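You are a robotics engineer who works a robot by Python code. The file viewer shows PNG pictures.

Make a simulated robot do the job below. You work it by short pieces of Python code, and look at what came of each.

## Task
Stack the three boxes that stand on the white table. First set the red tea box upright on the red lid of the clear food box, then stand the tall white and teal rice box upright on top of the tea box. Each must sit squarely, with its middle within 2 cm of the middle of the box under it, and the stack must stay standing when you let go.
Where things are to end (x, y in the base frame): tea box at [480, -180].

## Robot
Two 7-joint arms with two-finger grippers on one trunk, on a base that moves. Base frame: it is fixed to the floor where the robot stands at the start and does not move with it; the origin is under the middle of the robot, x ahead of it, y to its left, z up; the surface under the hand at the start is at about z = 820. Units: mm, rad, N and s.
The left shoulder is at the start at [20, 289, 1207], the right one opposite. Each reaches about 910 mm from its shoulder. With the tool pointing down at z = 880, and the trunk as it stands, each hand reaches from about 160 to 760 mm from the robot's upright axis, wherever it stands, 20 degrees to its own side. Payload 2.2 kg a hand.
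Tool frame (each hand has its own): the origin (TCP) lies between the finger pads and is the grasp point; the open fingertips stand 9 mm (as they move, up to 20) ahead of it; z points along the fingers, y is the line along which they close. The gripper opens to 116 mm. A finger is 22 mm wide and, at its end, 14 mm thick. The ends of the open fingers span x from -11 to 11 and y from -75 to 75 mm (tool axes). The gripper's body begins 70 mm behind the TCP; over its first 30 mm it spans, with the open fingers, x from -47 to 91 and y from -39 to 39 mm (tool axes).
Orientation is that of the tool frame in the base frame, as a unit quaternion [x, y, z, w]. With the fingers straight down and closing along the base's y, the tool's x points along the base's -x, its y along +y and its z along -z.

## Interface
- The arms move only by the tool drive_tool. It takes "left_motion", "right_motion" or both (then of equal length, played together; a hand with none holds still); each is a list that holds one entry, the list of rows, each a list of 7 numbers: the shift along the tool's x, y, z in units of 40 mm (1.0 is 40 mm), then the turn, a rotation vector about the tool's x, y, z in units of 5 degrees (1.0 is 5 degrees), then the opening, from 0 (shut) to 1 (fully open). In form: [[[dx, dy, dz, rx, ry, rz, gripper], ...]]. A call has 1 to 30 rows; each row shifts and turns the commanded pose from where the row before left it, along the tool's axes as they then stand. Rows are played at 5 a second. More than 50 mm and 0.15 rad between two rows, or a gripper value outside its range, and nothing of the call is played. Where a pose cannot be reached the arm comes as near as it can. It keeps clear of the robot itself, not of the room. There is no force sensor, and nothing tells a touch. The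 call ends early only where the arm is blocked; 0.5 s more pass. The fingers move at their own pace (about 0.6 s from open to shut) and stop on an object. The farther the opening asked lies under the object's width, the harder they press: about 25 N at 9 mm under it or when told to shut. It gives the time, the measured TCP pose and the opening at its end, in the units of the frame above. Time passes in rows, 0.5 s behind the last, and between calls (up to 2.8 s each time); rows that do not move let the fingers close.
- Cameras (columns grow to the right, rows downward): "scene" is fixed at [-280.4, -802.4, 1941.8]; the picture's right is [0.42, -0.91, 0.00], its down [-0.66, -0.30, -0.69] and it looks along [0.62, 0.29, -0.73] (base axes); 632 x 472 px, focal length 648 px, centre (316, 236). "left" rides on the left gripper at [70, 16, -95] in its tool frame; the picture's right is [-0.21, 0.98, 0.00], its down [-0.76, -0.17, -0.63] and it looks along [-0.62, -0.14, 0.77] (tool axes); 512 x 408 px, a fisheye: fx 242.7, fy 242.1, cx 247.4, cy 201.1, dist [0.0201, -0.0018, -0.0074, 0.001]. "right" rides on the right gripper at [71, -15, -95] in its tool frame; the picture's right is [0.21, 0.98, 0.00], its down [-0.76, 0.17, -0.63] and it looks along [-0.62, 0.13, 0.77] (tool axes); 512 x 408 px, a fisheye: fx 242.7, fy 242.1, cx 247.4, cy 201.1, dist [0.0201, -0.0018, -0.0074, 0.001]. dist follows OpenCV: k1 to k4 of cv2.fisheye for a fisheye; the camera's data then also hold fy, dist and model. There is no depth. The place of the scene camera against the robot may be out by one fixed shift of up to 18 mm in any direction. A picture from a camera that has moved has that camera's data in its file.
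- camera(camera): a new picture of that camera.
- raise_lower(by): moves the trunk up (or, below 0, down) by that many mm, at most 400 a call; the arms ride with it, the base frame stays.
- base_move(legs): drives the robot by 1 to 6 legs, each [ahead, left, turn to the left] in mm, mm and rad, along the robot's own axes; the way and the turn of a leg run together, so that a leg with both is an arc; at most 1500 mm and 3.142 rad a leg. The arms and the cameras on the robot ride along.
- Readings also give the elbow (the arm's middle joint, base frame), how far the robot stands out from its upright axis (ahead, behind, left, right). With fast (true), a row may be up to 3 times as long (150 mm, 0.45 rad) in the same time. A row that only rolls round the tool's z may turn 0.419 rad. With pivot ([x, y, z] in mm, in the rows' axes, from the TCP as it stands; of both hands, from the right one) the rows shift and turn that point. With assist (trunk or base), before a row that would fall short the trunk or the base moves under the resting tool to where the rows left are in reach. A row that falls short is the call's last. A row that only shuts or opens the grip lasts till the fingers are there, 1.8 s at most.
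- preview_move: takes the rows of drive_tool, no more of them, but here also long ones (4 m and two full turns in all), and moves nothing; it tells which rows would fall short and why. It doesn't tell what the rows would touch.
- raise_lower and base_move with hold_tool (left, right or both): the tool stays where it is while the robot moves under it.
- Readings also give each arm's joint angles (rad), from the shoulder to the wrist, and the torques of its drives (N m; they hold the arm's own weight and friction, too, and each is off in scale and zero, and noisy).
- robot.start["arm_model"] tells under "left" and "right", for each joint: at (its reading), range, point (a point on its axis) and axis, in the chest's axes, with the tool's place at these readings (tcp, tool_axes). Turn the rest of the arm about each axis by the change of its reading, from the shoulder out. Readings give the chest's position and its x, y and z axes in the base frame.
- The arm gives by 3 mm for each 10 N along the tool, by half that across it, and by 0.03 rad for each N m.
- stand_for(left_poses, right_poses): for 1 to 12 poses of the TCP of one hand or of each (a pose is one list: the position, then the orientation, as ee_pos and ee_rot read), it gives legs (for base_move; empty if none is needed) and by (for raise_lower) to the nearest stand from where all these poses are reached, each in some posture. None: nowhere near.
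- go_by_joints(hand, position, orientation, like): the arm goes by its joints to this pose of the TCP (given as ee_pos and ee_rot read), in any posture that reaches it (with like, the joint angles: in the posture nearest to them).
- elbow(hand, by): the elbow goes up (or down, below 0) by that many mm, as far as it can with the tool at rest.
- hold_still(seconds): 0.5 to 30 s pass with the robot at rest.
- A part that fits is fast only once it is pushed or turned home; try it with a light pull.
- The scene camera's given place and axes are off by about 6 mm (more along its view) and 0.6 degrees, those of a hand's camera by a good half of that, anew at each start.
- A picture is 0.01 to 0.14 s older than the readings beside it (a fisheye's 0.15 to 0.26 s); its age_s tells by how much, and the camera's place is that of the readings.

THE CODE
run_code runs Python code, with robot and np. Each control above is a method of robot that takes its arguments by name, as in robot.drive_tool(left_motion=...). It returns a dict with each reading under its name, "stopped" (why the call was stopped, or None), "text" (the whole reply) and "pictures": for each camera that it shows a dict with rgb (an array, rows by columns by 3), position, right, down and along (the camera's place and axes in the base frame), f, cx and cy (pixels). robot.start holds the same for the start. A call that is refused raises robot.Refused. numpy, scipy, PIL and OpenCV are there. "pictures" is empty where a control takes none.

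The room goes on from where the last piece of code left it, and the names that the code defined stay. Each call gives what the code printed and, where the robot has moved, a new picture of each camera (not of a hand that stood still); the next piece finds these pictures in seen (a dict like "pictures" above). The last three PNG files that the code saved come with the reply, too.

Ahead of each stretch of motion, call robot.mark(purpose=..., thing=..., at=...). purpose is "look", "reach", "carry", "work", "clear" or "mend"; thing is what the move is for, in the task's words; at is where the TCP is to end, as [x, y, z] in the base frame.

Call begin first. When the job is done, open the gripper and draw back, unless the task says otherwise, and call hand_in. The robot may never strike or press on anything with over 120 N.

Request:
begin()

```text
The code runs in /workdir/runs/start0.
t: 0.0
left_ee_pos: [471.9, -49.4, 1217.6]
left_ee_rot: [-0.001, 1.0, 0.001, 0.0]
left_width: 114.6
left_joint angles: [2.545, -0.202, 0.777, 1.272, -0.291, -1.309, 0.834]
left_joint torques: [17.8, 9.69, 2.65, -7.46, -0.08, -0.23, -0.35]
left_elbow: [240.0, 195.0, 1485.0]
right_ee_pos: [425.4, -497.7, 1137.7]
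right_ee_rot: [0.0, 1.0, 0.001, -0.001]
right_width: 114.5
right_joint angles: [2.4, -0.281, -0.988, 1.843, -2.316, 1.173, 1.979]
right_joint torques: [17.55, -1.17, -7.01, -5.38, -0.1, 0.05, -0.02]
right_elbow: [272.6, -214.4, 1457.1]
trunk travel left (down, up): [-350.0, 140.0]
robot x, y, heading: [3.1, -2.1, 0.005]
stands out: [526.0, 274.0, 354.0, 574.0]
chest position: [4.3, -3.0, 1205.4]
chest axes: [[1.0, 0.0, -0.004], [0.0, 1.0, 0.0021], [0.004, -0.0021, 1.0]]
at 0 s; pictures: scene, right, left
```

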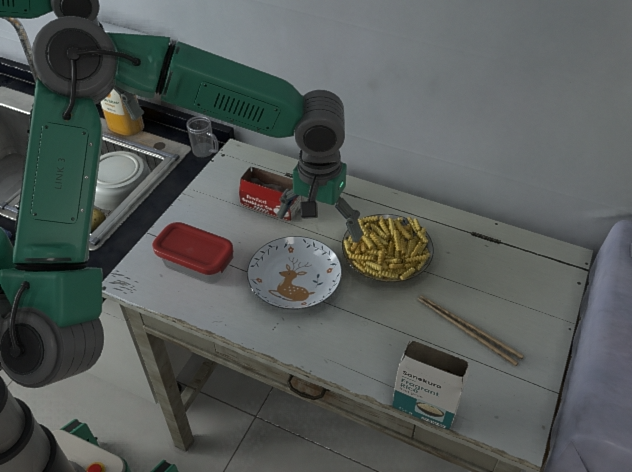

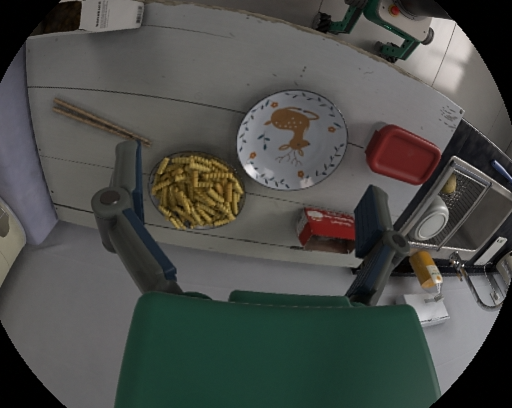

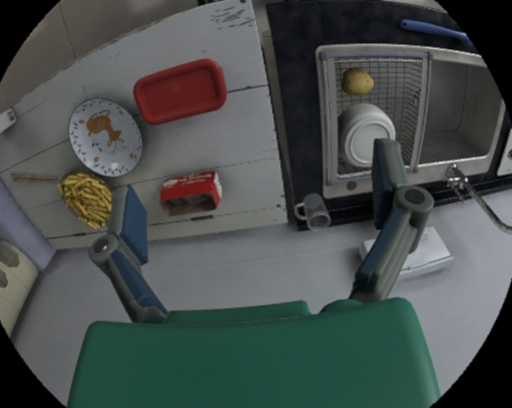

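```python
import numpy as np, cv2
from PIL import Image
S=robot.start
print(S.keys())
for k,p in S['pictures'].items():
    print(k,{a:(b if a!='rgb' else b.shape) for a,b in p.items()})
print(S['arm_model'])
def crop(rgb,x0,y0,x1,y1,s,name,grid=10):
    im=cv2.resize(np.ascontiguousarray(rgb[y0:y1,x0:x1]),None,fx=s,fy=s,interpolation=cv2.INTER_CUBIC)
    im=np.clip((im/255.)**0.75*255*1.1,0,255).astype(np.uint8)
    if grid:
        for x in range((x0//grid+1)*grid,x1,grid):
            X=int((x-x0+0.5)*s); cv2.line(im,(X,0),(X,8),(255,255,0),1); cv2.putText(im,str(x),(X-12,20),0,0.35,(255,255,0),1)
        for y in range((y0//grid+1)*grid,y1,grid):
            Y=int((y-y0+0.5)*s); cv2.line(im,(0,Y),(8,Y),(255,255,0),1); cv2.putText(im,str(y),(10,Y+4),0,0.35,(255,255,0),1)
    Image.fromarray(im).save(name)
P0=S['pictures']
crop(P0['scene']['rgb'],140,150,320,300,6,'a.png')
crop(P0['scene']['rgb'],370,320,490,450,8,'b.png')
crop(P0['left']['rgb'],110,40,250,230,6,'c.png')
```

```text
dict_keys(['stopped', 'text', 't', 'left_ee_pos', 'left_ee_rot', 'left_width', 'left_joint angles', 'left_joint torques', 'left_elbow', 'right_ee_pos', 'right_ee_rot', 'right_width', 'right_joint angles', 'right_joint torques', 'right_elbow', 'trunk travel left (down, up)', 'robot x, y, heading', 'stands out', 'chest position', 'chest axes', 'pictures', 'arm_model'])
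scene {'position': array([-280.4, -802.4, 1941.8]), 'right': array([ 0.4164, -0.9092,  0.    ]), 'down': array([-0.6603, -0.3024, -0.6874]), 'along': array([ 0.625 ,  0.2862, -0.7263]), 'f': 648.4, 'cx': 316.0, 'cy': 236.0, 'age_s': 0.048, 'rgb': (472, 632, 3)}
right {'position': array([ 355.5, -513.2, 1231.2]), 'right': array([-0.2156,  0.9765,  0.0023]), 'down': array([0.7571, 0.1656, 0.632 ]), 'along': array([ 0.6168,  0.138 , -0.775 ]), 'f': 242.7, 'cx': 247.4, 'cy': 201.1, 'fy': 242.1, 'dist': array([ 0.0201, -0.0018, -0.0074,  0.001 ]), 'model': 'fisheye', 'age_s': 0.186, 'rgb': (408, 512, 3)}
left {'position': array([ 402.4,  -35.2, 1314.2]), 'right': array([2.155e-01, 9.765e-01, 6.000e-04]), 'down': array([ 0.7565, -0.1674,  0.6322]), 'along': array([ 0.6175, -0.1358, -0.7748]), 'f': 242.7, 'cx': 247.4, 'cy': 201.1, 'fy': 242.1, 'dist': array([ 0.0201, -0.0018, -0.0074,  0.001 ]), 'model': 'fisheye', 'age_s': 0.229, 'rgb': (408, 512, 3)}
{'left': {'at': [2.54539, -0.20228, 0.77754, 1.27252, -0.2906, -1.309, 0.83444], 'range': [[-1.15192, 2.96706], [-0.40143, 2.56563], [-2.56563, 2.56563], [0.03491, 2.51327], [-2.86234, 2.86234], [-2.00713, 2.00713], [-3.00197, 3.00197]], 'point': [[15.2, 218.1, 0.6], [15.2, 291.1, 0.5], [74.9, 269.3, 89.3], [230.3, 197.0, 280.4], [311.9, 120.4, 282.4], [460.6, -43.3, 224.8], [461.0, -43.5, 169.8]], 'axis': [[0.0, -1.0, 0.0021], [-0.8297, 0.0012, 0.5583], [-0.5469, 0.1993, -0.8131], [0.662, 0.6975, -0.2743], [-0.6506, 0.7164, 0.2518], [-0.7409, -0.6717, -0.0032], [-0.0072, 0.0033, 1.0]], 'slides': [False, False, False, False, False, False, False], 'tcp': [462.1, -44.0, 17.2], 'tool_axes': [[-1.0, -0.0001, -0.0072], [-0.0001, 1.0, -0.0033], [0.0072, -0.0033, -1.0]]}, 'right': {'at': [2.39913, -0.28117, -0.98751, 1.84307, -2.31588,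 1.17373, 1.97903], 'range': [[-1.15192, 2.96706], [-0.40143, 2.56563], [-2.56563, 2.56563], [0.03491, 2.51327], [-2.86234, 2.86234], [-2.00713, 2.00713], [-3.00197, 3.00197]], 'point': [[15.2, -213.1, 1.5], [15.2, -286.1, 1.7], [85.8, -255.6, 79.2], [268.3, -209.6, 253.9], [332.1, -299.1, 232.6], [416.3, -492.8, 145.4], [416.6, -493.0, 90.4]], 'axis': [[0.0, -1.0, 0.0021], [0.7395, -0.0014, -0.6732], [0.6468, 0.2789, 0.7099], [0.5144, 0.5277, -0.676], [0.3684, -0.8478, -0.3815], [0.918, 0.3966, 0.0052], [0.007, -0.0032, -1.0]], 'slides': [False, False, False, False, False, False, False], 'tcp': [417.7, -493.5, -62.2], 'tool_axes': [[-1.0, 0.0003, -0.007], [0.0004, 1.0, -0.0032], [0.007, -0.0032, -1.0]]}}
at 0 s; pictures: a.png, b.png, c.png
```

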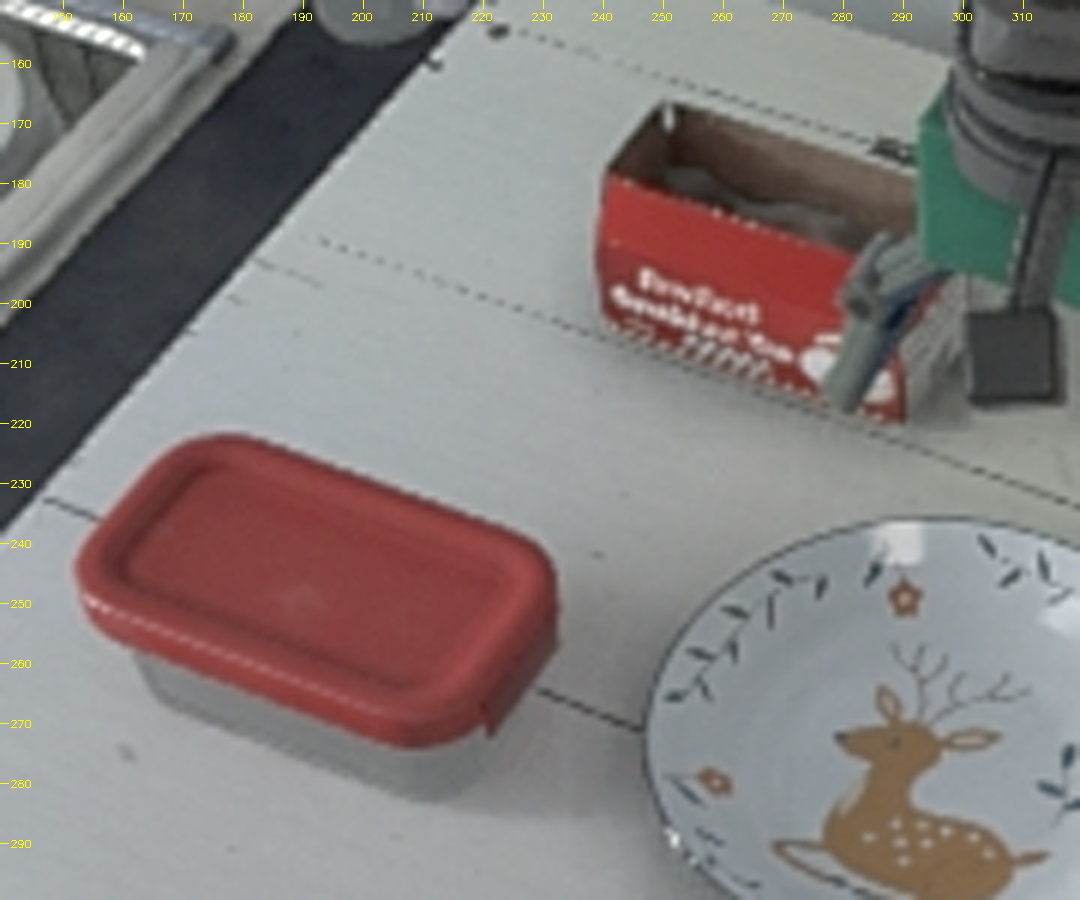

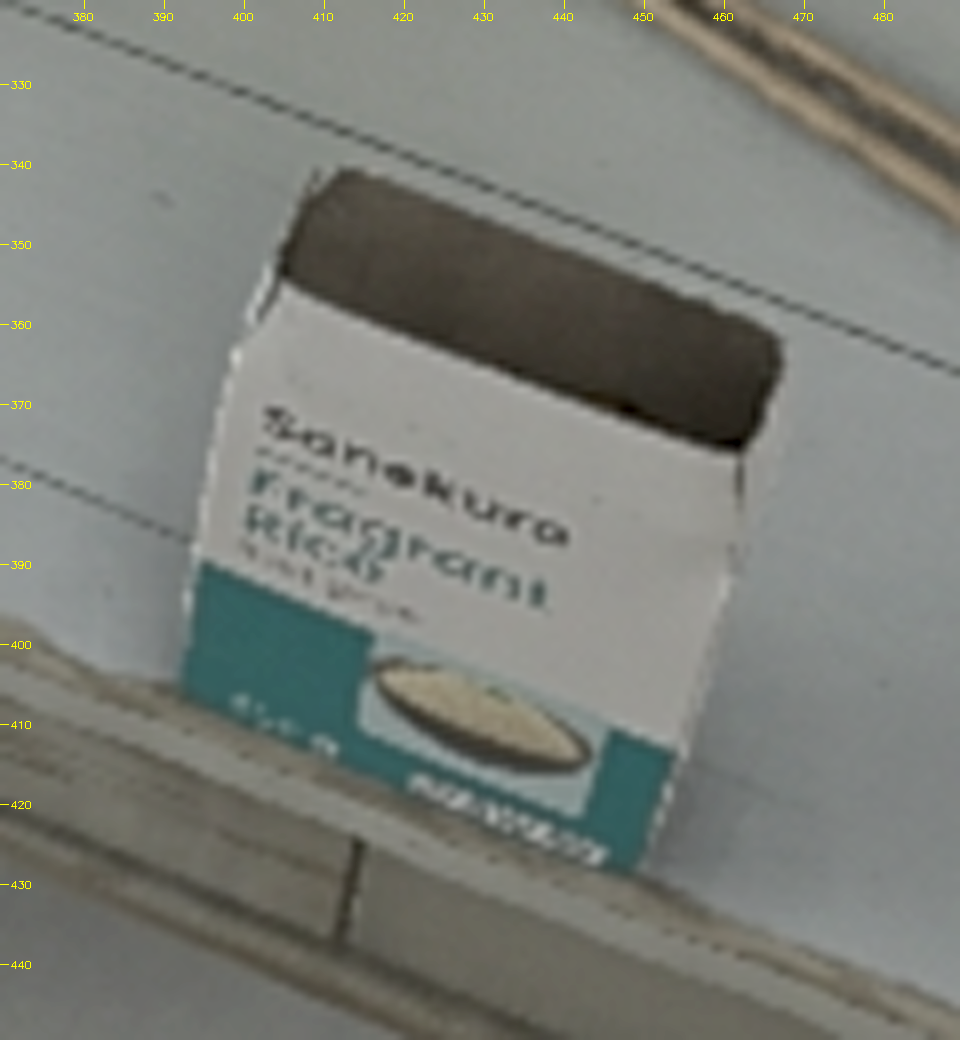

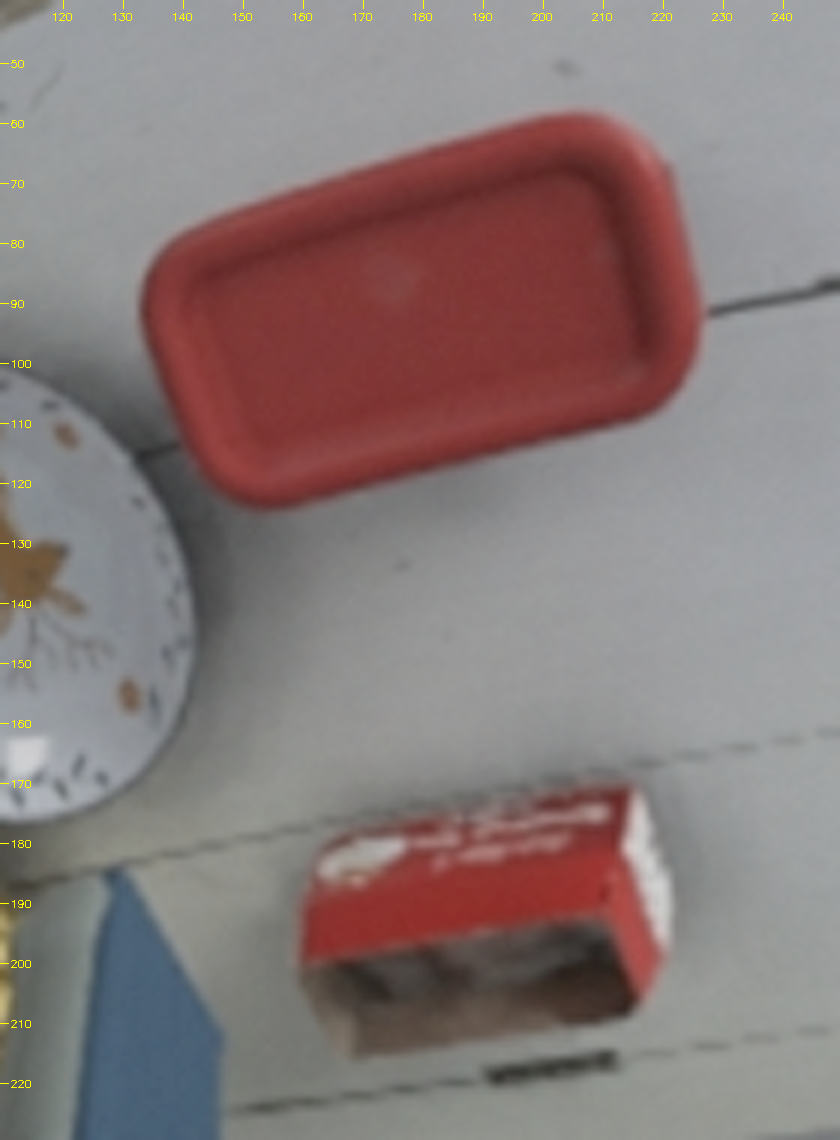

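```python
crop(P0['right']['rgb'],280,190,380,270,10,'a.png')
crop(P0['right']['rgb'],350,110,460,200,9,'b.png')
crop(P0['right']['rgb'],20,0,160,60,8,'c.png')
```

```text
at 0 s; pictures: a.png, b.png, c.png
```

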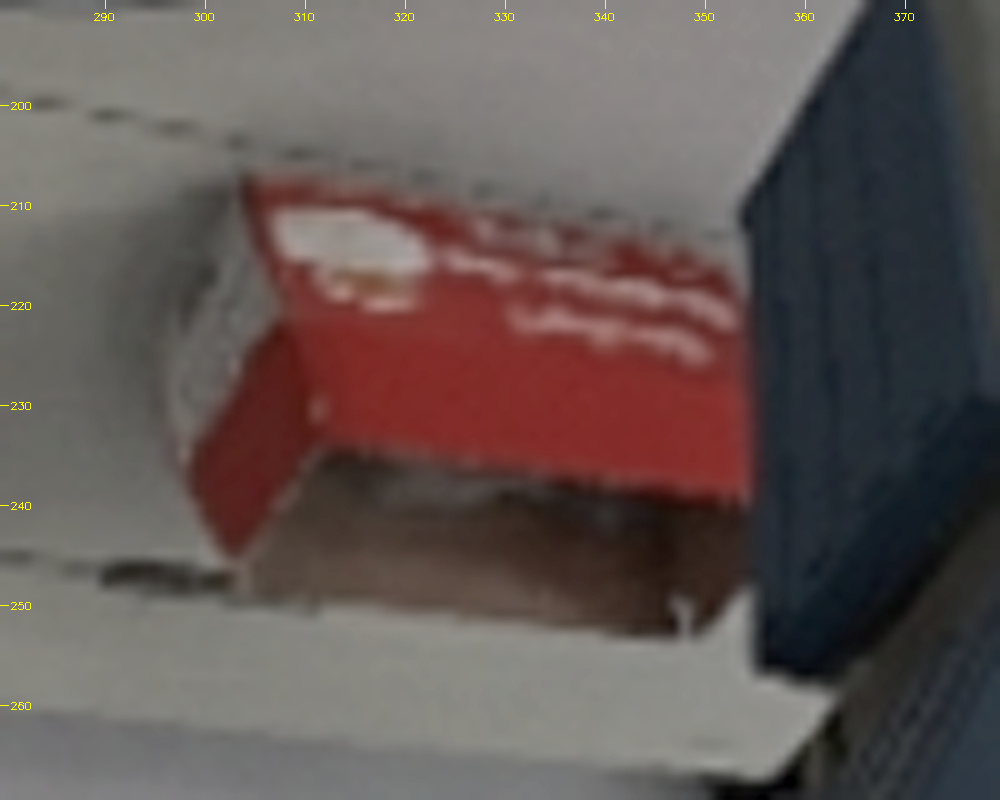

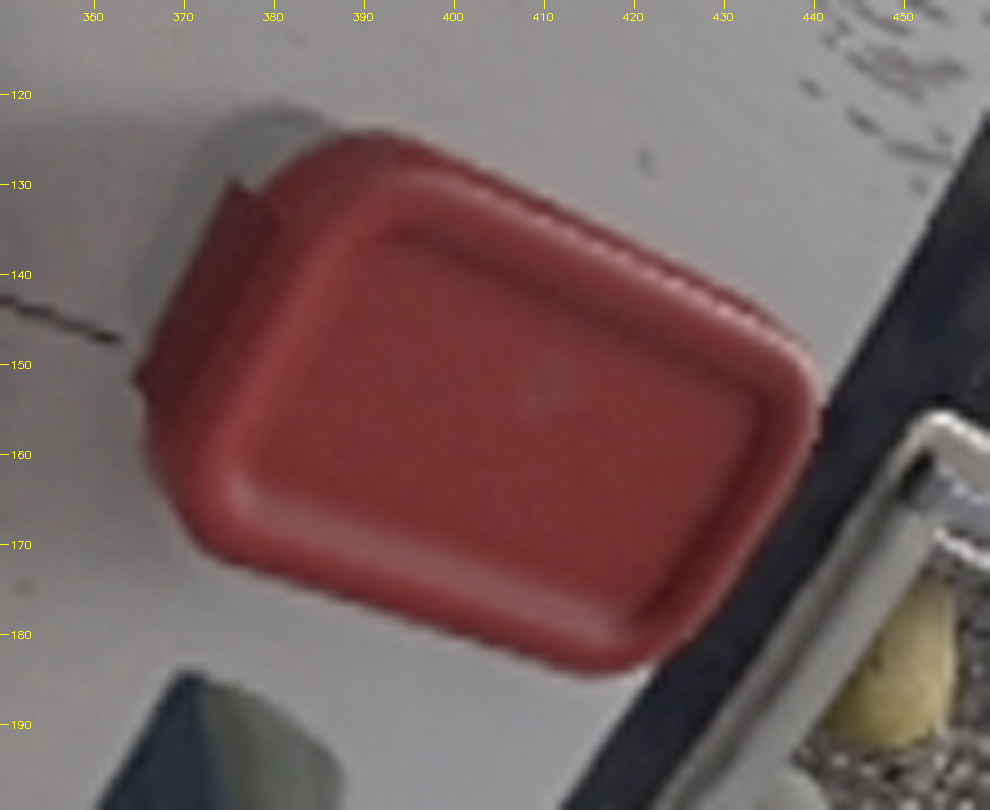

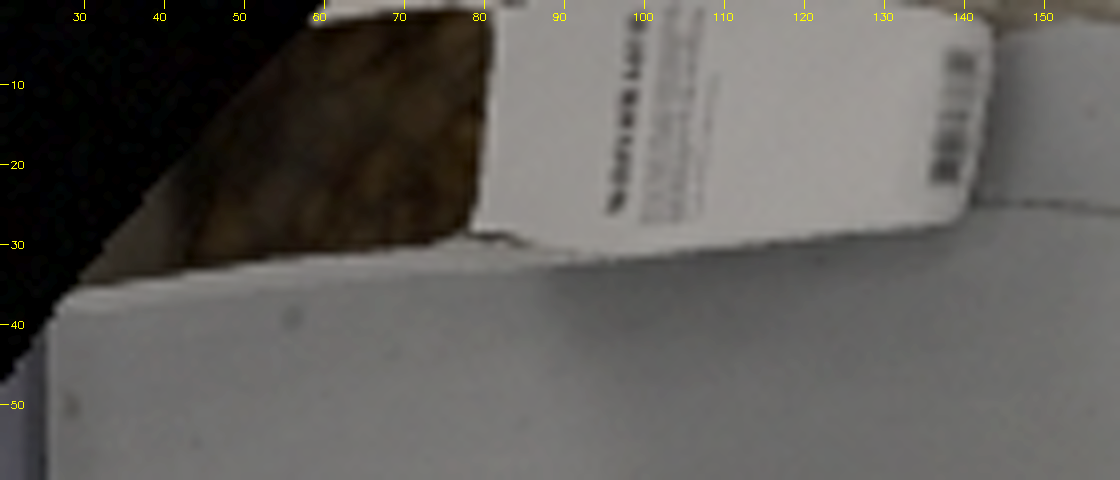

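```python
from scipy.spatial.transform import Rotation as Rot
from scipy.optimize import least_squares
def ray(p,u,v):
    if p.get('model')=='fisheye':
        x=(u-p['cx'])/p['f']; y=(v-p['cy'])/p['fy']; td=np.hypot(x,y); t=td; k=p['dist']
        for _ in range(20):
            t=td/(1+k[0]*t**2+k[1]*t**4+k[2]*t**6+k[3]*t**8)
        d=np.array([np.sin(t)*x/td,np.sin(t)*y/td,np.cos(t)])
    else:
        d=np.array([(u+.5-p['cx'])/p['f'],(v+.5-p['cy'])/p['f'],1.])
    d=d[0]*p['right']+d[1]*p['down']+d[2]*p['along']
    return np.array(p['position'],float),d/np.linalg.norm(d)
def proj(p,X):
    X=np.atleast_2d(np.array(X,float))-p['position']
    x=X@p['right'];y=X@p['down'];z=X@p['along']
    if p.get('model')=='fisheye':
        r=np.hypot(x,y)+1e-9;t=np.arctan2(r,z);k=p['dist']
        td=t*(1+k[0]*t**2+k[1]*t**4+k[2]*t**6+k[3]*t**8)
        return np.c_[p['cx']+p['f']*td*x/r,p['cy']+p['fy']*td*y/r]
    return np.c_[p['cx']-.5+p['f']*x/z,p['cy']-.5+p['f']*y/z]
def onz(p,u,v,z):
    o,d=ray(p,u,v);return o+d*(z-o[2])/d[2]
def tri(*obs):
    A=np.zeros((3,3));b=np.zeros(3)
    for p,u,v in obs:
        o,d=ray(p,u,v);M=np.eye(3)-np.outer(d,d);A+=M;b+=M@o
    X=np.linalg.solve(A,b)
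    return X.round(1),[ (proj(p,X)[0]-[u,v]).round(1) for p,u,v in obs]
np.set_printoptions(suppress=True,precision=1)
sc,L,R=P0['scene'],P0['left'],P0['right']
def c(x0,y0,s): return lambda X,Y:(x0+X/s-.5,y0+Y/s-.5)
sa=c(140,150,6);sb=c(370,320,8);lc=c(110,40,6);ra=c(280,190,10);rb=c(350,110,9);rc=c(20,0,8)
marks={'m1':[(sc,*sa(127,753)),(L,*lc(566,68)),(R,*rb(645,160))],
'm2':[(sc,*sa(598,555)),(L,*lc(403,565)),(R,*rb(23,585))],
'lidspot':[(sc,*sa(303,598)),(L,*lc(393,278)),(R,*rb(545,385))],
'hingeR':[(L,*lc(488,1076)),(R,*ra(102,574))],
'tea top front right':[(L,*lc(302,964)),(R,*ra(320,448))],
'tea top front left':[(sc,*sa(609,174)),(L,*lc(606,915))],
'tea top back left':[(sc,*sa(664,101)),(L,*lc(634,1015)),(R,*ra(692,636))],
'tea top back right':[(L,*lc(352,1057)),(R,*ra(245,598))],
'tea bot front right':[(sc,*sa(905,424)),(L,*lc(325,840)),(R,*ra(243,177))],
'tea bot front left':[(sc,*sa(605,322)),(L,*lc(634,786))],
'm3':[(sc,*sb(163,199)),(R,*rc(292,318))],
}
for k,o in marks.items():
    print(k,tri(*o),[onz(*a,820) for a in o])
    if len(o)==3: print('   LR',tri(*o[1:]))
print('rice')
for n,a in dict(bl=(178,692),br=(640,876)).items(): print(n,onz(sc,*sb(*a),820))
for z in (960,970,980,990):
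  print(z,[onz(sc,*sb(*a),z) for a in [(280,276),(742,453),(785,342),(345,168)]])
print([onz(R,*rc(*a),820) for a in [(992,25),(965,218)]])
print(tri((sc,*sb(345,168)),(R,*rc(470,238))))
```

```text
m1 (array([ 413.8, -118.8,  829.9]), [array([4.8, 5.3]), array([ 1.2, -0.6]), array([4.9, 4.6])]) [array([428.4, -94.3, 820. ]), array([ 414.6, -123. ,  820. ]), array([ 410.8, -128.8,  820. ])]
   LR (array([ 413.1, -123.8,  814.5]), [array([-0.1, -0.8]), array([-0.4,  0.6])])
m2 (array([ 567.3, -228.8,  833.1]), [array([3.4, 6. ]), array([0., 0.]), array([4.8, 5.8])]) [array([ 590.7, -205.4,  820. ]), array([ 571.7, -234.1,  820. ]), array([ 563.4, -237.8,  820. ])]
   LR (array([ 569.4, -234.7,  815.9]), [array([-0.1, -1.5]), array([-0.6,  1.5])])
lidspot (array([ 458.2, -174.5,  894.1]), [array([3.7, 6. ]), array([0.8, 0.2]), array([5.2, 5.7])]) [array([ 522.9, -112.2,  820. ]), array([ 467.1, -200.5,  820. ]), array([ 472.7, -123.5,  820. ])]
   LR (array([ 457.5, -180.1,  879.9]), [array([-0.1, -0.9]), array([-0.4,  0.8])])
hingeR (array([ 823.4, -293.4,  815.6]), [array([ 0. , -1.5]), array([-0.5,  1.5])]) [array([ 825.3, -293.4,  820. ]), array([ 812.2, -296.5,  820. ])]
tea top front right (array([ 685.4, -303.7,  895.9]), [array([ 0. , -1.4]), array([-0.5,  1.5])]) [array([ 741.4, -354.6,  820. ]), array([ 754.6, -257.2,  820. ])]
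tea top front left (array([ 674.8, -170.9,  932.5]), [array([-1.2,  2.1]), array([-0.1,  2.8])]) [array([789.7, -99.5, 820. ]), array([ 746.3, -207.9,  820. ])]
tea top back left (array([ 730.7, -176.6,  911. ]), [array([3.8, 7.5]), array([1.7, 0.1]), array([3.8, 6.3])]) [array([842.3, -97.9, 820. ]), array([ 803.3, -212.9,  820. ]), array([ 810.5, -110.8,  820. ])]
   LR (array([ 734. , -183.1,  896.6]), [array([ 0. , -2.5]), array([-0.7,  2.2])])
tea top back right (array([ 732.5, -302.4,  898.4]), [array([ 0. , -1.4]), array([-0.5,  1.5])]) [array([ 800. , -355.3,  820. ]), array([ 814.9, -253.9,  820. ])]
tea bot front right (array([ 672.5, -305.6,  838.5]), [array([2. , 6.5]), array([-0.2,  0.8]), array([3.7, 5.7])]) [array([ 706.2, -283.2,  820. ]), array([ 680.8, -314.5,  820. ]), array([ 672.9, -310.8,  820. ])]
   LR (array([ 675.6, -311.6,  822.2]), [array([-0. , -1.4]), array([-0.5,  1.5])])
tea bot front left (array([ 667.5, -167. ,  860.4]), [array([-0.9,  1.3]), array([-0.2,  1.7])]) [array([ 707.9, -143.2,  820. ]), array([ 686.5, -177. ,  820. ])]
m3 (array([ 350.3, -668.8, 1031.1]), [array([ 9.3, -8.6]), array([ 15.3, -19.5])]) [array([ 468.5, -627.6,  820. ]), array([ 379.8, -870. ,  820. ])]
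rice
bl [ 338.4 -679.   820. ]
br [ 338.7 -792.7  820. ]
960 [array([ 366.7, -680.1,  960. ]), array([ 365.7, -785.8,  960. ]), array([ 396.8, -786.7,  960. ]), array([ 400., -684.,  960.])]
970 [array([ 360.1, -681.3,  970. ]), array([ 359.1, -785.9,  970. ]), array([ 389.9, -786.8,  970. ]), array([ 393. , -685.2,  970. ])]
980 [array([ 353.5, -682.6,  980. ]), array([ 352.5, -786.1,  980. ]), array([ 383., -787.,  980.]), array([ 386.1, -686.4,  980. ])]
990 [array([ 346.9, -683.8,  990. ]), array([ 345.9, -786.3,  990. ]), array([ 376.1, -787.2,  990. ]), array([ 379.2, -687.6,  990. ])]
[array([ 321.5, -688. ,  820. ]), array([ 363.8, -688. ,  820. ])]
(array([ 364.8, -686.1, 1002.2]), [array([-2.7,  2. ]), array([-4. ,  4.3])])
at 0 s; pictures: none, as the robot has not moved
```

```python
def topview(p,z,x0,x1,y0,y1,s=1.,gain=True):
    # image up = +x, image right = -y
    xs=np.arange(x1,x0,-1/s);ys=np.arange(y1,y0,-1/s)
    Y,X=np.meshgrid(ys,xs)
    uv=proj(p,np.c_[X.ravel(),Y.ravel(),np.full(X.size,z)]).astype(np.float32)
    im=cv2.remap(np.ascontiguousarray(p['rgb']),uv[:,0].reshape(X.shape),uv[:,1].reshape(X.shape),cv2.INTER_CUBIC)
    if gain: im=np.clip((im/255.)**0.75*255*1.1,0,255).astype(np.uint8)
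    return im
def ticks(im,x1,y1,s,g=50):
    h,w=im.shape[:2]
    for x in range(int(x1//g*g),int(x1-h/s),-g):
        r=int(round((x1-x)*s));cv2.line(im,(0,r),(10,r),(255,255,0),1);cv2.putText(im,str(x),(12,r+4),0,0.35,(255,255,0),1)
    for y in range(int(y1//g*g),int(y1-w/s),-g):
        r=int(round((y1-y)*s));cv2.line(im,(r,0),(r,10),(255,255,0),1);cv2.putText(im,str(y),(r-14,22),0,0.35,(255,255,0),1)
    return im
for n,p in zip('abc',(sc,L,R)):
    Image.fromarray(ticks(topview(p,818,280,940,-1020,-20,1.2),940,-20,1.2)).save(n+'.png')
```

```text
at 0 s; pictures: a.png, b.png, c.png
```

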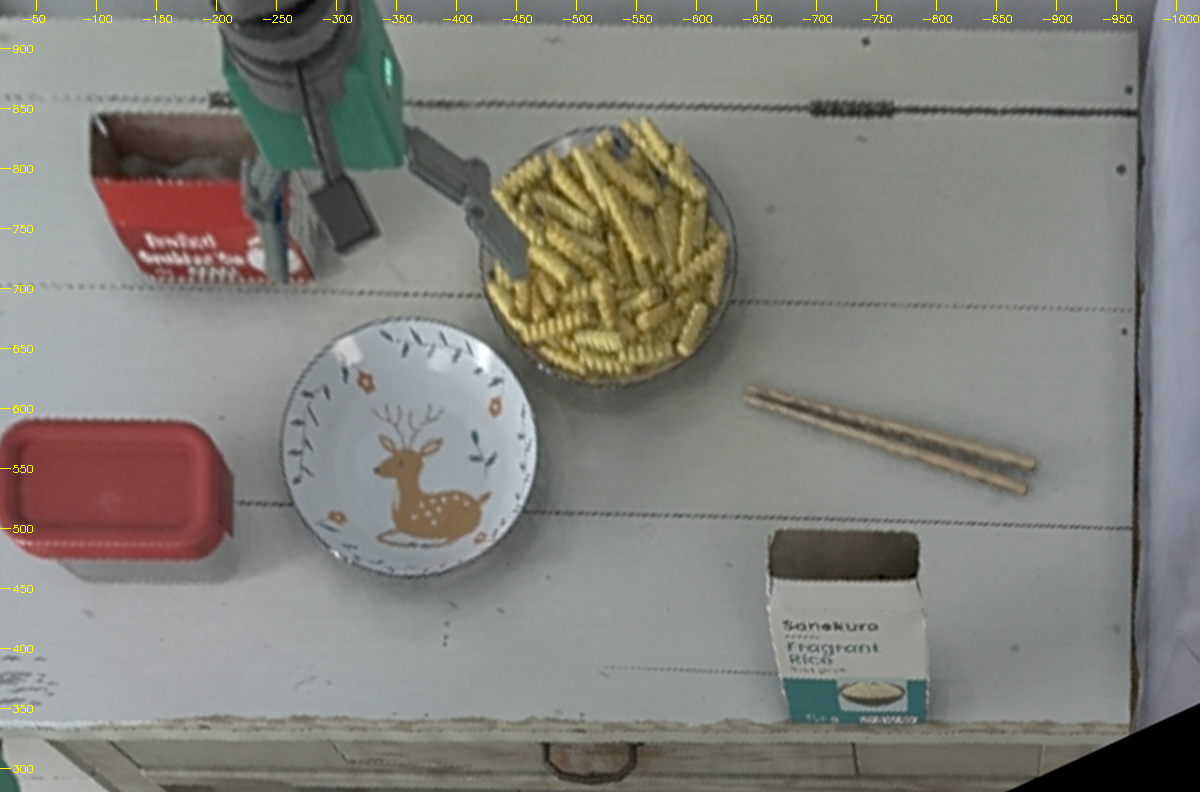

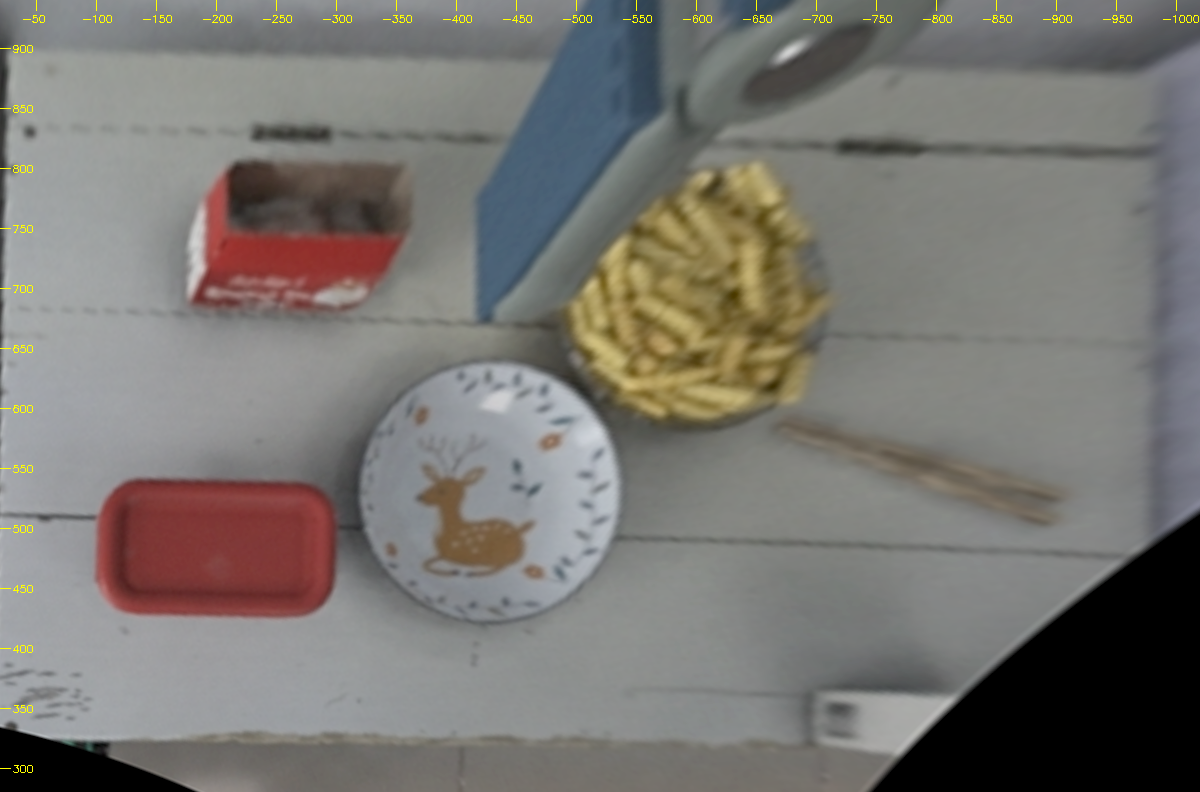

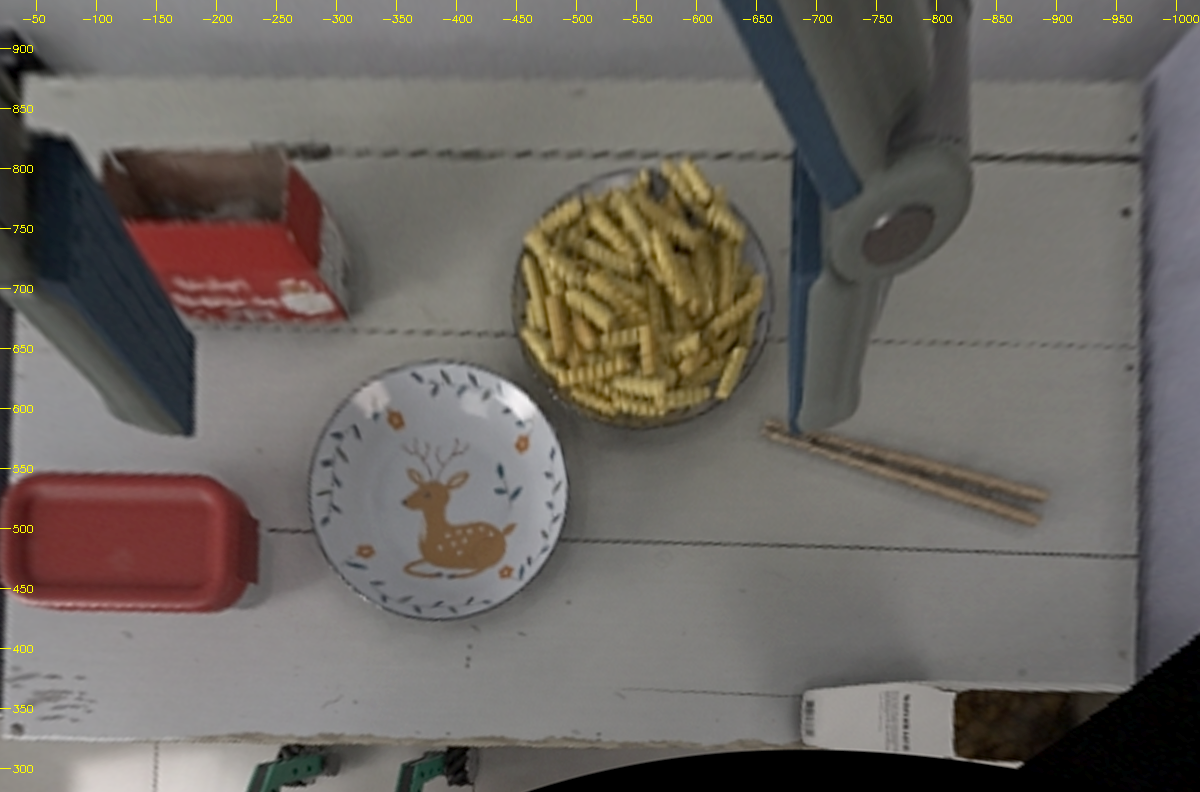

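```python
def tv(p,X,Y): 
    u=proj(p,[940-Y/1.2,-20-X/1.2,818])[0]; return (u[0],u[1])
TV={'m1':((88,612),(125,631),(127,635)),'m2':((222,418),(259,441),(261,450)),'da':((445,640),(475,661),(468,662)),
'db':((446,624),(475,645),(470,647)),'ds':((500,610),(527,630),(522,634)),'ds2':((453,604),(478,626),(474,628)),
'm3':((1015,648),None,(1021,672)),'m4':((1116,629),None,(1123,654)),'s1':((1124,331),None,(1129,368)),'s2':((1121,169),(1140,208),(1126,212)),
's3':((1129,90),None,(1133,137)),'h1':(None,(291,133),(291,151)),'h2':((852,108),(881,147),None),'kn':((553,41),None,(578,92)),'cs':(None,(11,726),(17,729)),
'F1':((366,382),(421,415),(396,420)),'F2':((495,406),(550,441),(522,443)),'F3':((337,517),(391,550),(365,551)),'F4':((481,537),(534,572),(506,572))}
OBS=[] # (name, camkey, pic, uv)
for n,t in TV.items():
    for k,p,a in zip(('scene','left','right'),(sc,L,R),t):
        if a: OBS.append((n,k,p,tv(p,*a)))
OBS+=[('Flid','scene',sc,sa(303,598)),('Flid','left',L,lc(393,278)),('Flid','right',R,rb(545,385))]
OBS+=[('sl','scene',sc,sa(498,32)),('sl','left',L,tv(L,30,132))]
def corr(p,q):
    M=np.c_[p['right'],p['down'],p['along']]
    U,_,Vt=np.linalg.svd(M);M=U@Vt
    M2=M@Rot.from_rotvec(q[3:]).as_matrix()
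    r=dict(p);r['position']=p['position']+M@q[:3];r['right'],r['down'],r['along']=M2.T
    return r
def BA(OBS):
    names=sorted({o[0] for o in OBS});ck=['scene','left','right']
    X0=np.array([[onz(o[2],*o[3],820) for o in OBS if o[0]==n][-1] for n in names])
    def f(v):
        q=v[:18].reshape(3,6);zt=v[18];X=v[19:].reshape(-1,3);r=[]
        for n,k,p,uv in OBS: r+=list((proj(corr(p,q[ck.index(k)]),X[names.index(n)])[0]-uv)/0.5)
        r+=list(q[0,:3]/10)+list(q[0,3:]/0.007)
        for i in(1,2): r+=list(q[i,:3]/2.3)+list(q[i,3:]/0.004)
        r+=[(X[i,2]-zt)/0.3 for i,n in enumerate(names) if n[0]!='F']+[(zt-820)/4]
        return np.array(r)
    s=least_squares(f,np.r_[np.zeros(18),820,X0.ravel()],loss='soft_l1',x_scale=np.r_[np.tile([1,1,1,.002,.002,.002],3),np.ones(1+X0.size)])
    q=s.x[:18].reshape(3,6)
    print('zt',s.x[18],'rms px',np.sqrt(np.mean(s.fun[:2*len(OBS)]**2))*.5)
    for k,a in zip(ck,q):print(k,a[:3],np.degrees(a[3:]).round(2).tolist())
    return dict(zip(ck,q)),s.x[18],dict(zip(names,s.x[19:].reshape(-1,3)))
Q,ZT,PTS=BA(OBS)
print(PTS)
sc2,L2,R2=corr(sc,Q['scene']),corr(L,Q['left']),corr(R,Q['right'])
mp={id(sc):sc2,id(L):L2,id(R):R2}
for k,o in marks.items():
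    o=[(mp[id(a[0])],a[1],a[2]) for a in o]
    print(k,tri(*o))
for n,a in dict(bl=(178,692),br=(640,876)).items(): print(n,onz(sc2,*sb(*a),ZT))
print([onz(R2,*rc(*a),ZT) for a in [(992,25),(965,218)]])
print(tri((sc2,*sb(345,168)),(R2,*rc(470,238))))
for z in (970,980,990):
  print(z,[onz(sc2,*sb(*a),z) for a in [(280,276),(742,453),(785,342),(345,168)]])
```

```text
zt 819.9220503098836 rms px 0.2018307968108705
scene [-0.2  7.5 20.5] [-0.57, 0.37, 0.33]
left [ 1.3 -1.8  1.3] [0.06, 0.13, -0.11]
right [-1.5  1.6 -4. ] [-0.43, 0.13, 0.21]
{'F1': array([ 585.7, -354.3,  836. ]), 'F2': array([ 565.7, -456.8,  836.8]), 'F3': array([ 478.4, -330.1,  837.2]), 'F4': array([ 461.4, -444.1,  837.2]), 'Flid': array([ 458.7, -177. ,  883.5]), 'cs': array([334.7, -27.7, 819.9]), 'da': array([ 390.3, -409. ,  820. ]), 'db': array([ 403. , -410.3,  819.9]), 'ds': array([ 414.3, -453.9,  819.9]), 'ds2': array([ 418.9, -414.1,  819.9]), 'h1': array([ 824.7, -257.7,  819.9]), 'h2': array([ 815.8, -743.2,  819.9]), 'kn': array([ 871.6, -501.7,  819.9]), 'm1': array([ 413.8, -121.2,  820. ]), 'm2': array([ 570.3, -231.9,  819.9]), 'm3': array([ 381.1, -871.2,  819.9]), 'm4': array([ 396.1, -954. ,  819.9]), 's1': array([ 636. , -962.1,  819.9]), 's2': array([ 766.6, -960.5,  819.9]), 's3': array([ 830.3, -967.5,  819.9]), 'sl': array([824.8, -41.7, 819.9])}
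m1 (array([ 414.1, -120.7,  819.4]), [array([0.3, 0.2]), array([0.1, 0. ]), array([0.2, 0.1])])
m2 (array([ 570.5, -230.9,  819.1]), [array([0.3, 0.3]), array([ 0. , -0.2]), array([0.3, 0.5])])
lidspot (array([ 458.8, -177.1,  883.8]), [array([-0.4,  0.5]), array([-0.2,  0.4]), array([0. , 0.3])])
hingeR (array([ 826.1, -290.7,  817.1]), [array([-0. ,  0.2]), array([ 0.1, -0.2])])
tea top front right (array([ 687.6, -300.9,  897.1]), [array([-0. ,  0.3]), array([ 0.1, -0.3])])
tea top front left (array([ 690.1, -177.2,  897.6]), [array([ 0., -0.]), array([ 0., -0.])])
tea top back left (array([ 734.4, -179.6,  900.3]), [array([0.6, 0.2]), array([ 0.1, -0.5]), array([0.3, 0.5])])
tea top back right (array([ 734.8, -299.8,  899.7]), [array([-0. ,  0.3]), array([ 0.1, -0.4])])
tea bot front right (array([ 678. , -308.7,  823.4]), [array([-0.1,  0.2]), array([-0. ,  0.2]), array([0., 0.])])
tea bot front left (array([ 682.6, -172.7,  822.4]), [array([ 0.2, -0.2]), array([ 0. , -0.3])])
m3 (array([ 347.4, -678.6, 1019. ]), [array([ 11.5, -10.8]), array([ 17.5, -22.5])])
bl [ 323.3 -688.5  819.9]
br [ 322.9 -799.5  819.9]
[array([ 322.8, -688.6,  819.9]), array([ 365.4, -688.8,  819.9])]
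(array([ 362.4, -695.9,  987. ]), [array([-0.6,  0.4]), array([-0.8,  0.9])])
970 [array([ 343.4, -690.6,  970. ]), array([ 341.9, -792.4,  970. ]), array([ 371.6, -793.6,  970. ]), array([ 375.2, -694.7,  970. ])]
980 [array([ 336.9, -691.8,  980. ]), array([ 335.4, -792.5,  980. ]), array([ 364.9, -793.6,  980. ]), array([ 368.4, -695.8,  980. ])]
990 [array([ 330.4, -692.9,  990. ]), array([ 328.9, -792.6,  990. ]), array([ 358.1, -793.7,  990. ]), array([ 361.6, -696.9,  990. ])]
at 0 s; pictures: none, as the robot has not moved
```

```python
ims=[ticks(topview(p,886,410,540,-285,-75,4),540,-75,4,10) for p in (sc2,L2,R2)]
Image.fromarray(np.vstack(ims[:2])).save('a.png');Image.fromarray(ims[2]).save('b.png')
ims=[ticks(topview(p,898,660,760,-330,-150,4),760,-150,4,10) for p in (sc2,L2,R2)]
Image.fromarray(np.vstack(ims)).save('c.png')
def Rdown(yaw_deg): # yaw about base z of the fingers-down start orientation
    return Rot.from_euler('z',yaw_deg,degrees=True)*Rot.from_quat([0,1,0,0])
print(Rdown(90).as_matrix())
q=list(Rdown(90).as_quat())
for pos in ([711,-241,855],[711,-241,960],[474,-178,920],[344,-744,945],[344,-744,1150],[474,-178,1100],[474,-178,1200]):
    r=robot.stand_for(right_poses=[pos+q]); print(pos,r if not isinstance(r,dict) else r.get('text'))
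```

```text
[[-0. -1.  0.]
 [-1.  0.  0.]
 [-0.  0. -1.]]
[711, -241, 855] legs: [[0.0, 0.0, 0.524]]
by: 0.0
[711, -241, 960] legs: [[0.0, 0.0, 0.524]]
by: 0.0
[474, -178, 920] legs: []
by: 0.0
[344, -744, 945] legs: []
by: 0.0
[344, -744, 1150] legs: []
by: 100.0
[474, -178, 1100] legs: []
by: 0.0
[474, -178, 1200] legs: []
by: 0.0
at 0 s; pictures: scene, a.png, b.png, c.png
```

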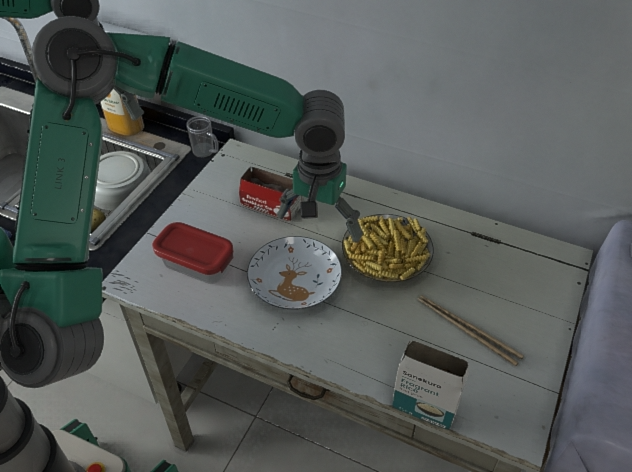

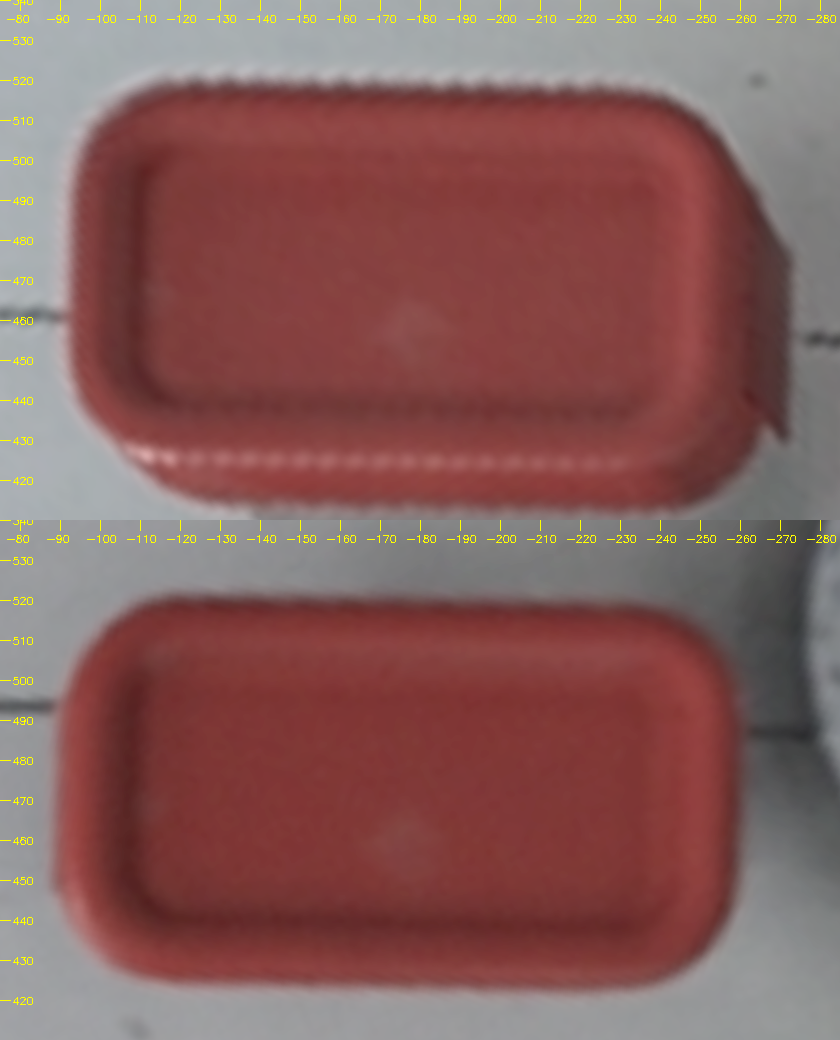

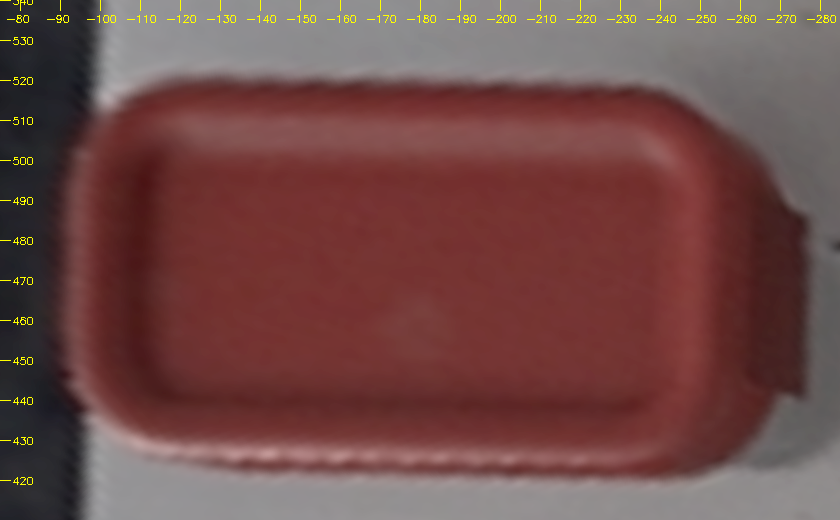

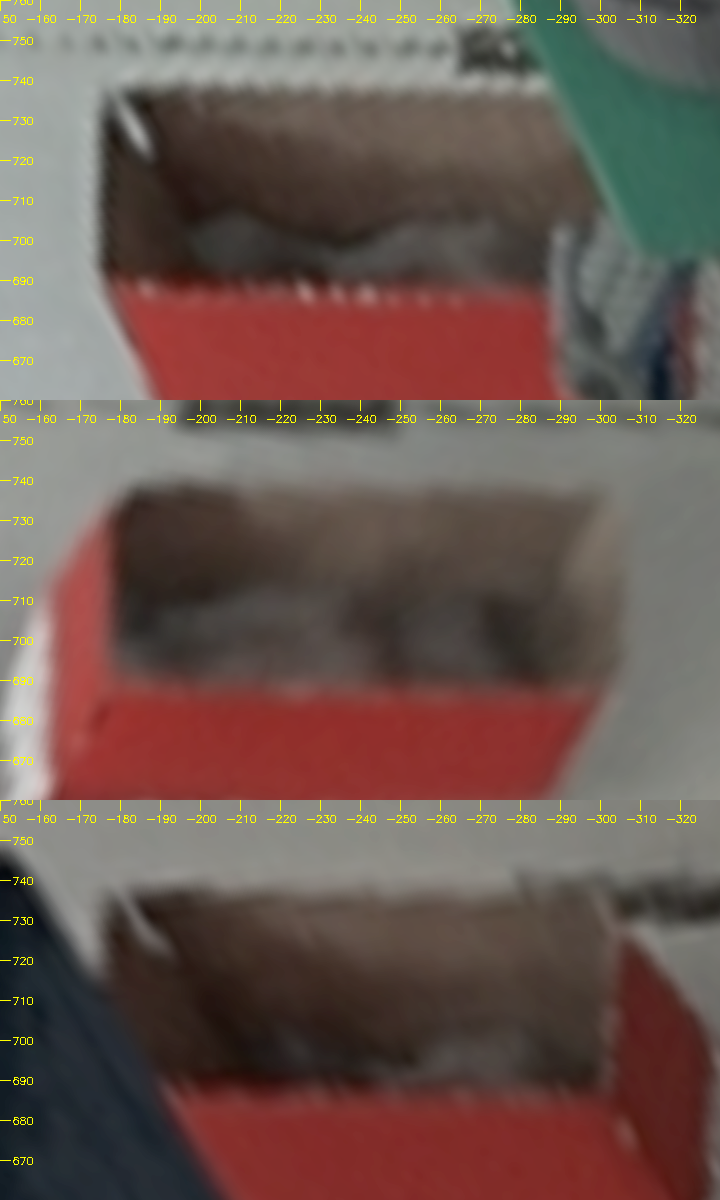

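```python
poses=[p+q for p in ([711,-241,853],[711,-241,990],[472,-176,920],[344,-744,945],[360,-700,1120],[472,-176,1095],[472,-176,1200])]
print(robot.stand_for(right_poses=poses)['text'])
def pose_of(r,h): return np.array(r[h+'_ee_pos'],float),Rot.from_quat(r[h+'_ee_rot'])
def rows_from(p0,R0,traj):
    rows=[]
    for p,Rr,g in traj:
        d=R0.inv().apply(np.array(p)-p0)/40; w=np.degrees((R0.inv()*Rr).as_rotvec())/5
        rows.append([float(a) for a in (*d,*w,g)]);p0,R0=np.array(p,float),Rr
    return rows
p0,R0=pose_of(S,'right')
r=robot.preview_move(right_motion=[rows_from(p0,R0,[([711,-241,990],Rdown(90),1),([711,-241,853],Rdown(90),1)])]);print(r['text'])
print('leg foot',onz(sc2,183,449,0),onz(sc2,176,446,0),onz(sc2,193,441,0))
for z in (100,200,300): print(z,onz(sc2,80,422,z),onz(sc2,165,463,z),onz(R2,322,15,z),onz(R2,385,55,z),onz(R2,428,38,z))
crop(sc['rgb'],0,300,260,472,4,'a.png',20)
crop(R['rgb'],290,0,480,120,5,'b.png',20)
crop(L['rgb'],0,0,330,120,3,'c.png',20)
```

```text
legs: [[0.0, 0.0, 0.524]]
by: 0.0
right hand would fall short: row 2 (row 2: the arm is stretched; short by 11.0 mm and 0.0 rad; the last pose is in reach with the trunk moved by -50.0 mm; with assist the robot looks for a place from which the rows are in reach)
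leg foot [364.5 -65.6   0. ] [363.9 -40.6   0. ] [399.6 -80.1   0. ]
100 [277.  226.1 100. ] [273.9 -78.9 100. ] [ 183.4 -215.6  100. ] [244.5 142.7 100. ] [ 38.7 353.  100. ]
200 [246.8 169.9 200. ] [ 243.9 -118.4  200. ] [ 198.4 -241.9  200. ] [254.2  84.8 200. ] [ 66.5 276.6 200. ]
300 [216.7 113.6 300. ] [ 213.9 -157.9  300. ] [ 213.5 -268.3  300. ] [263.9  26.9 300. ] [ 94.3 200.1 300. ]
at 0 s; pictures: scene, a.png, b.png, c.png
```

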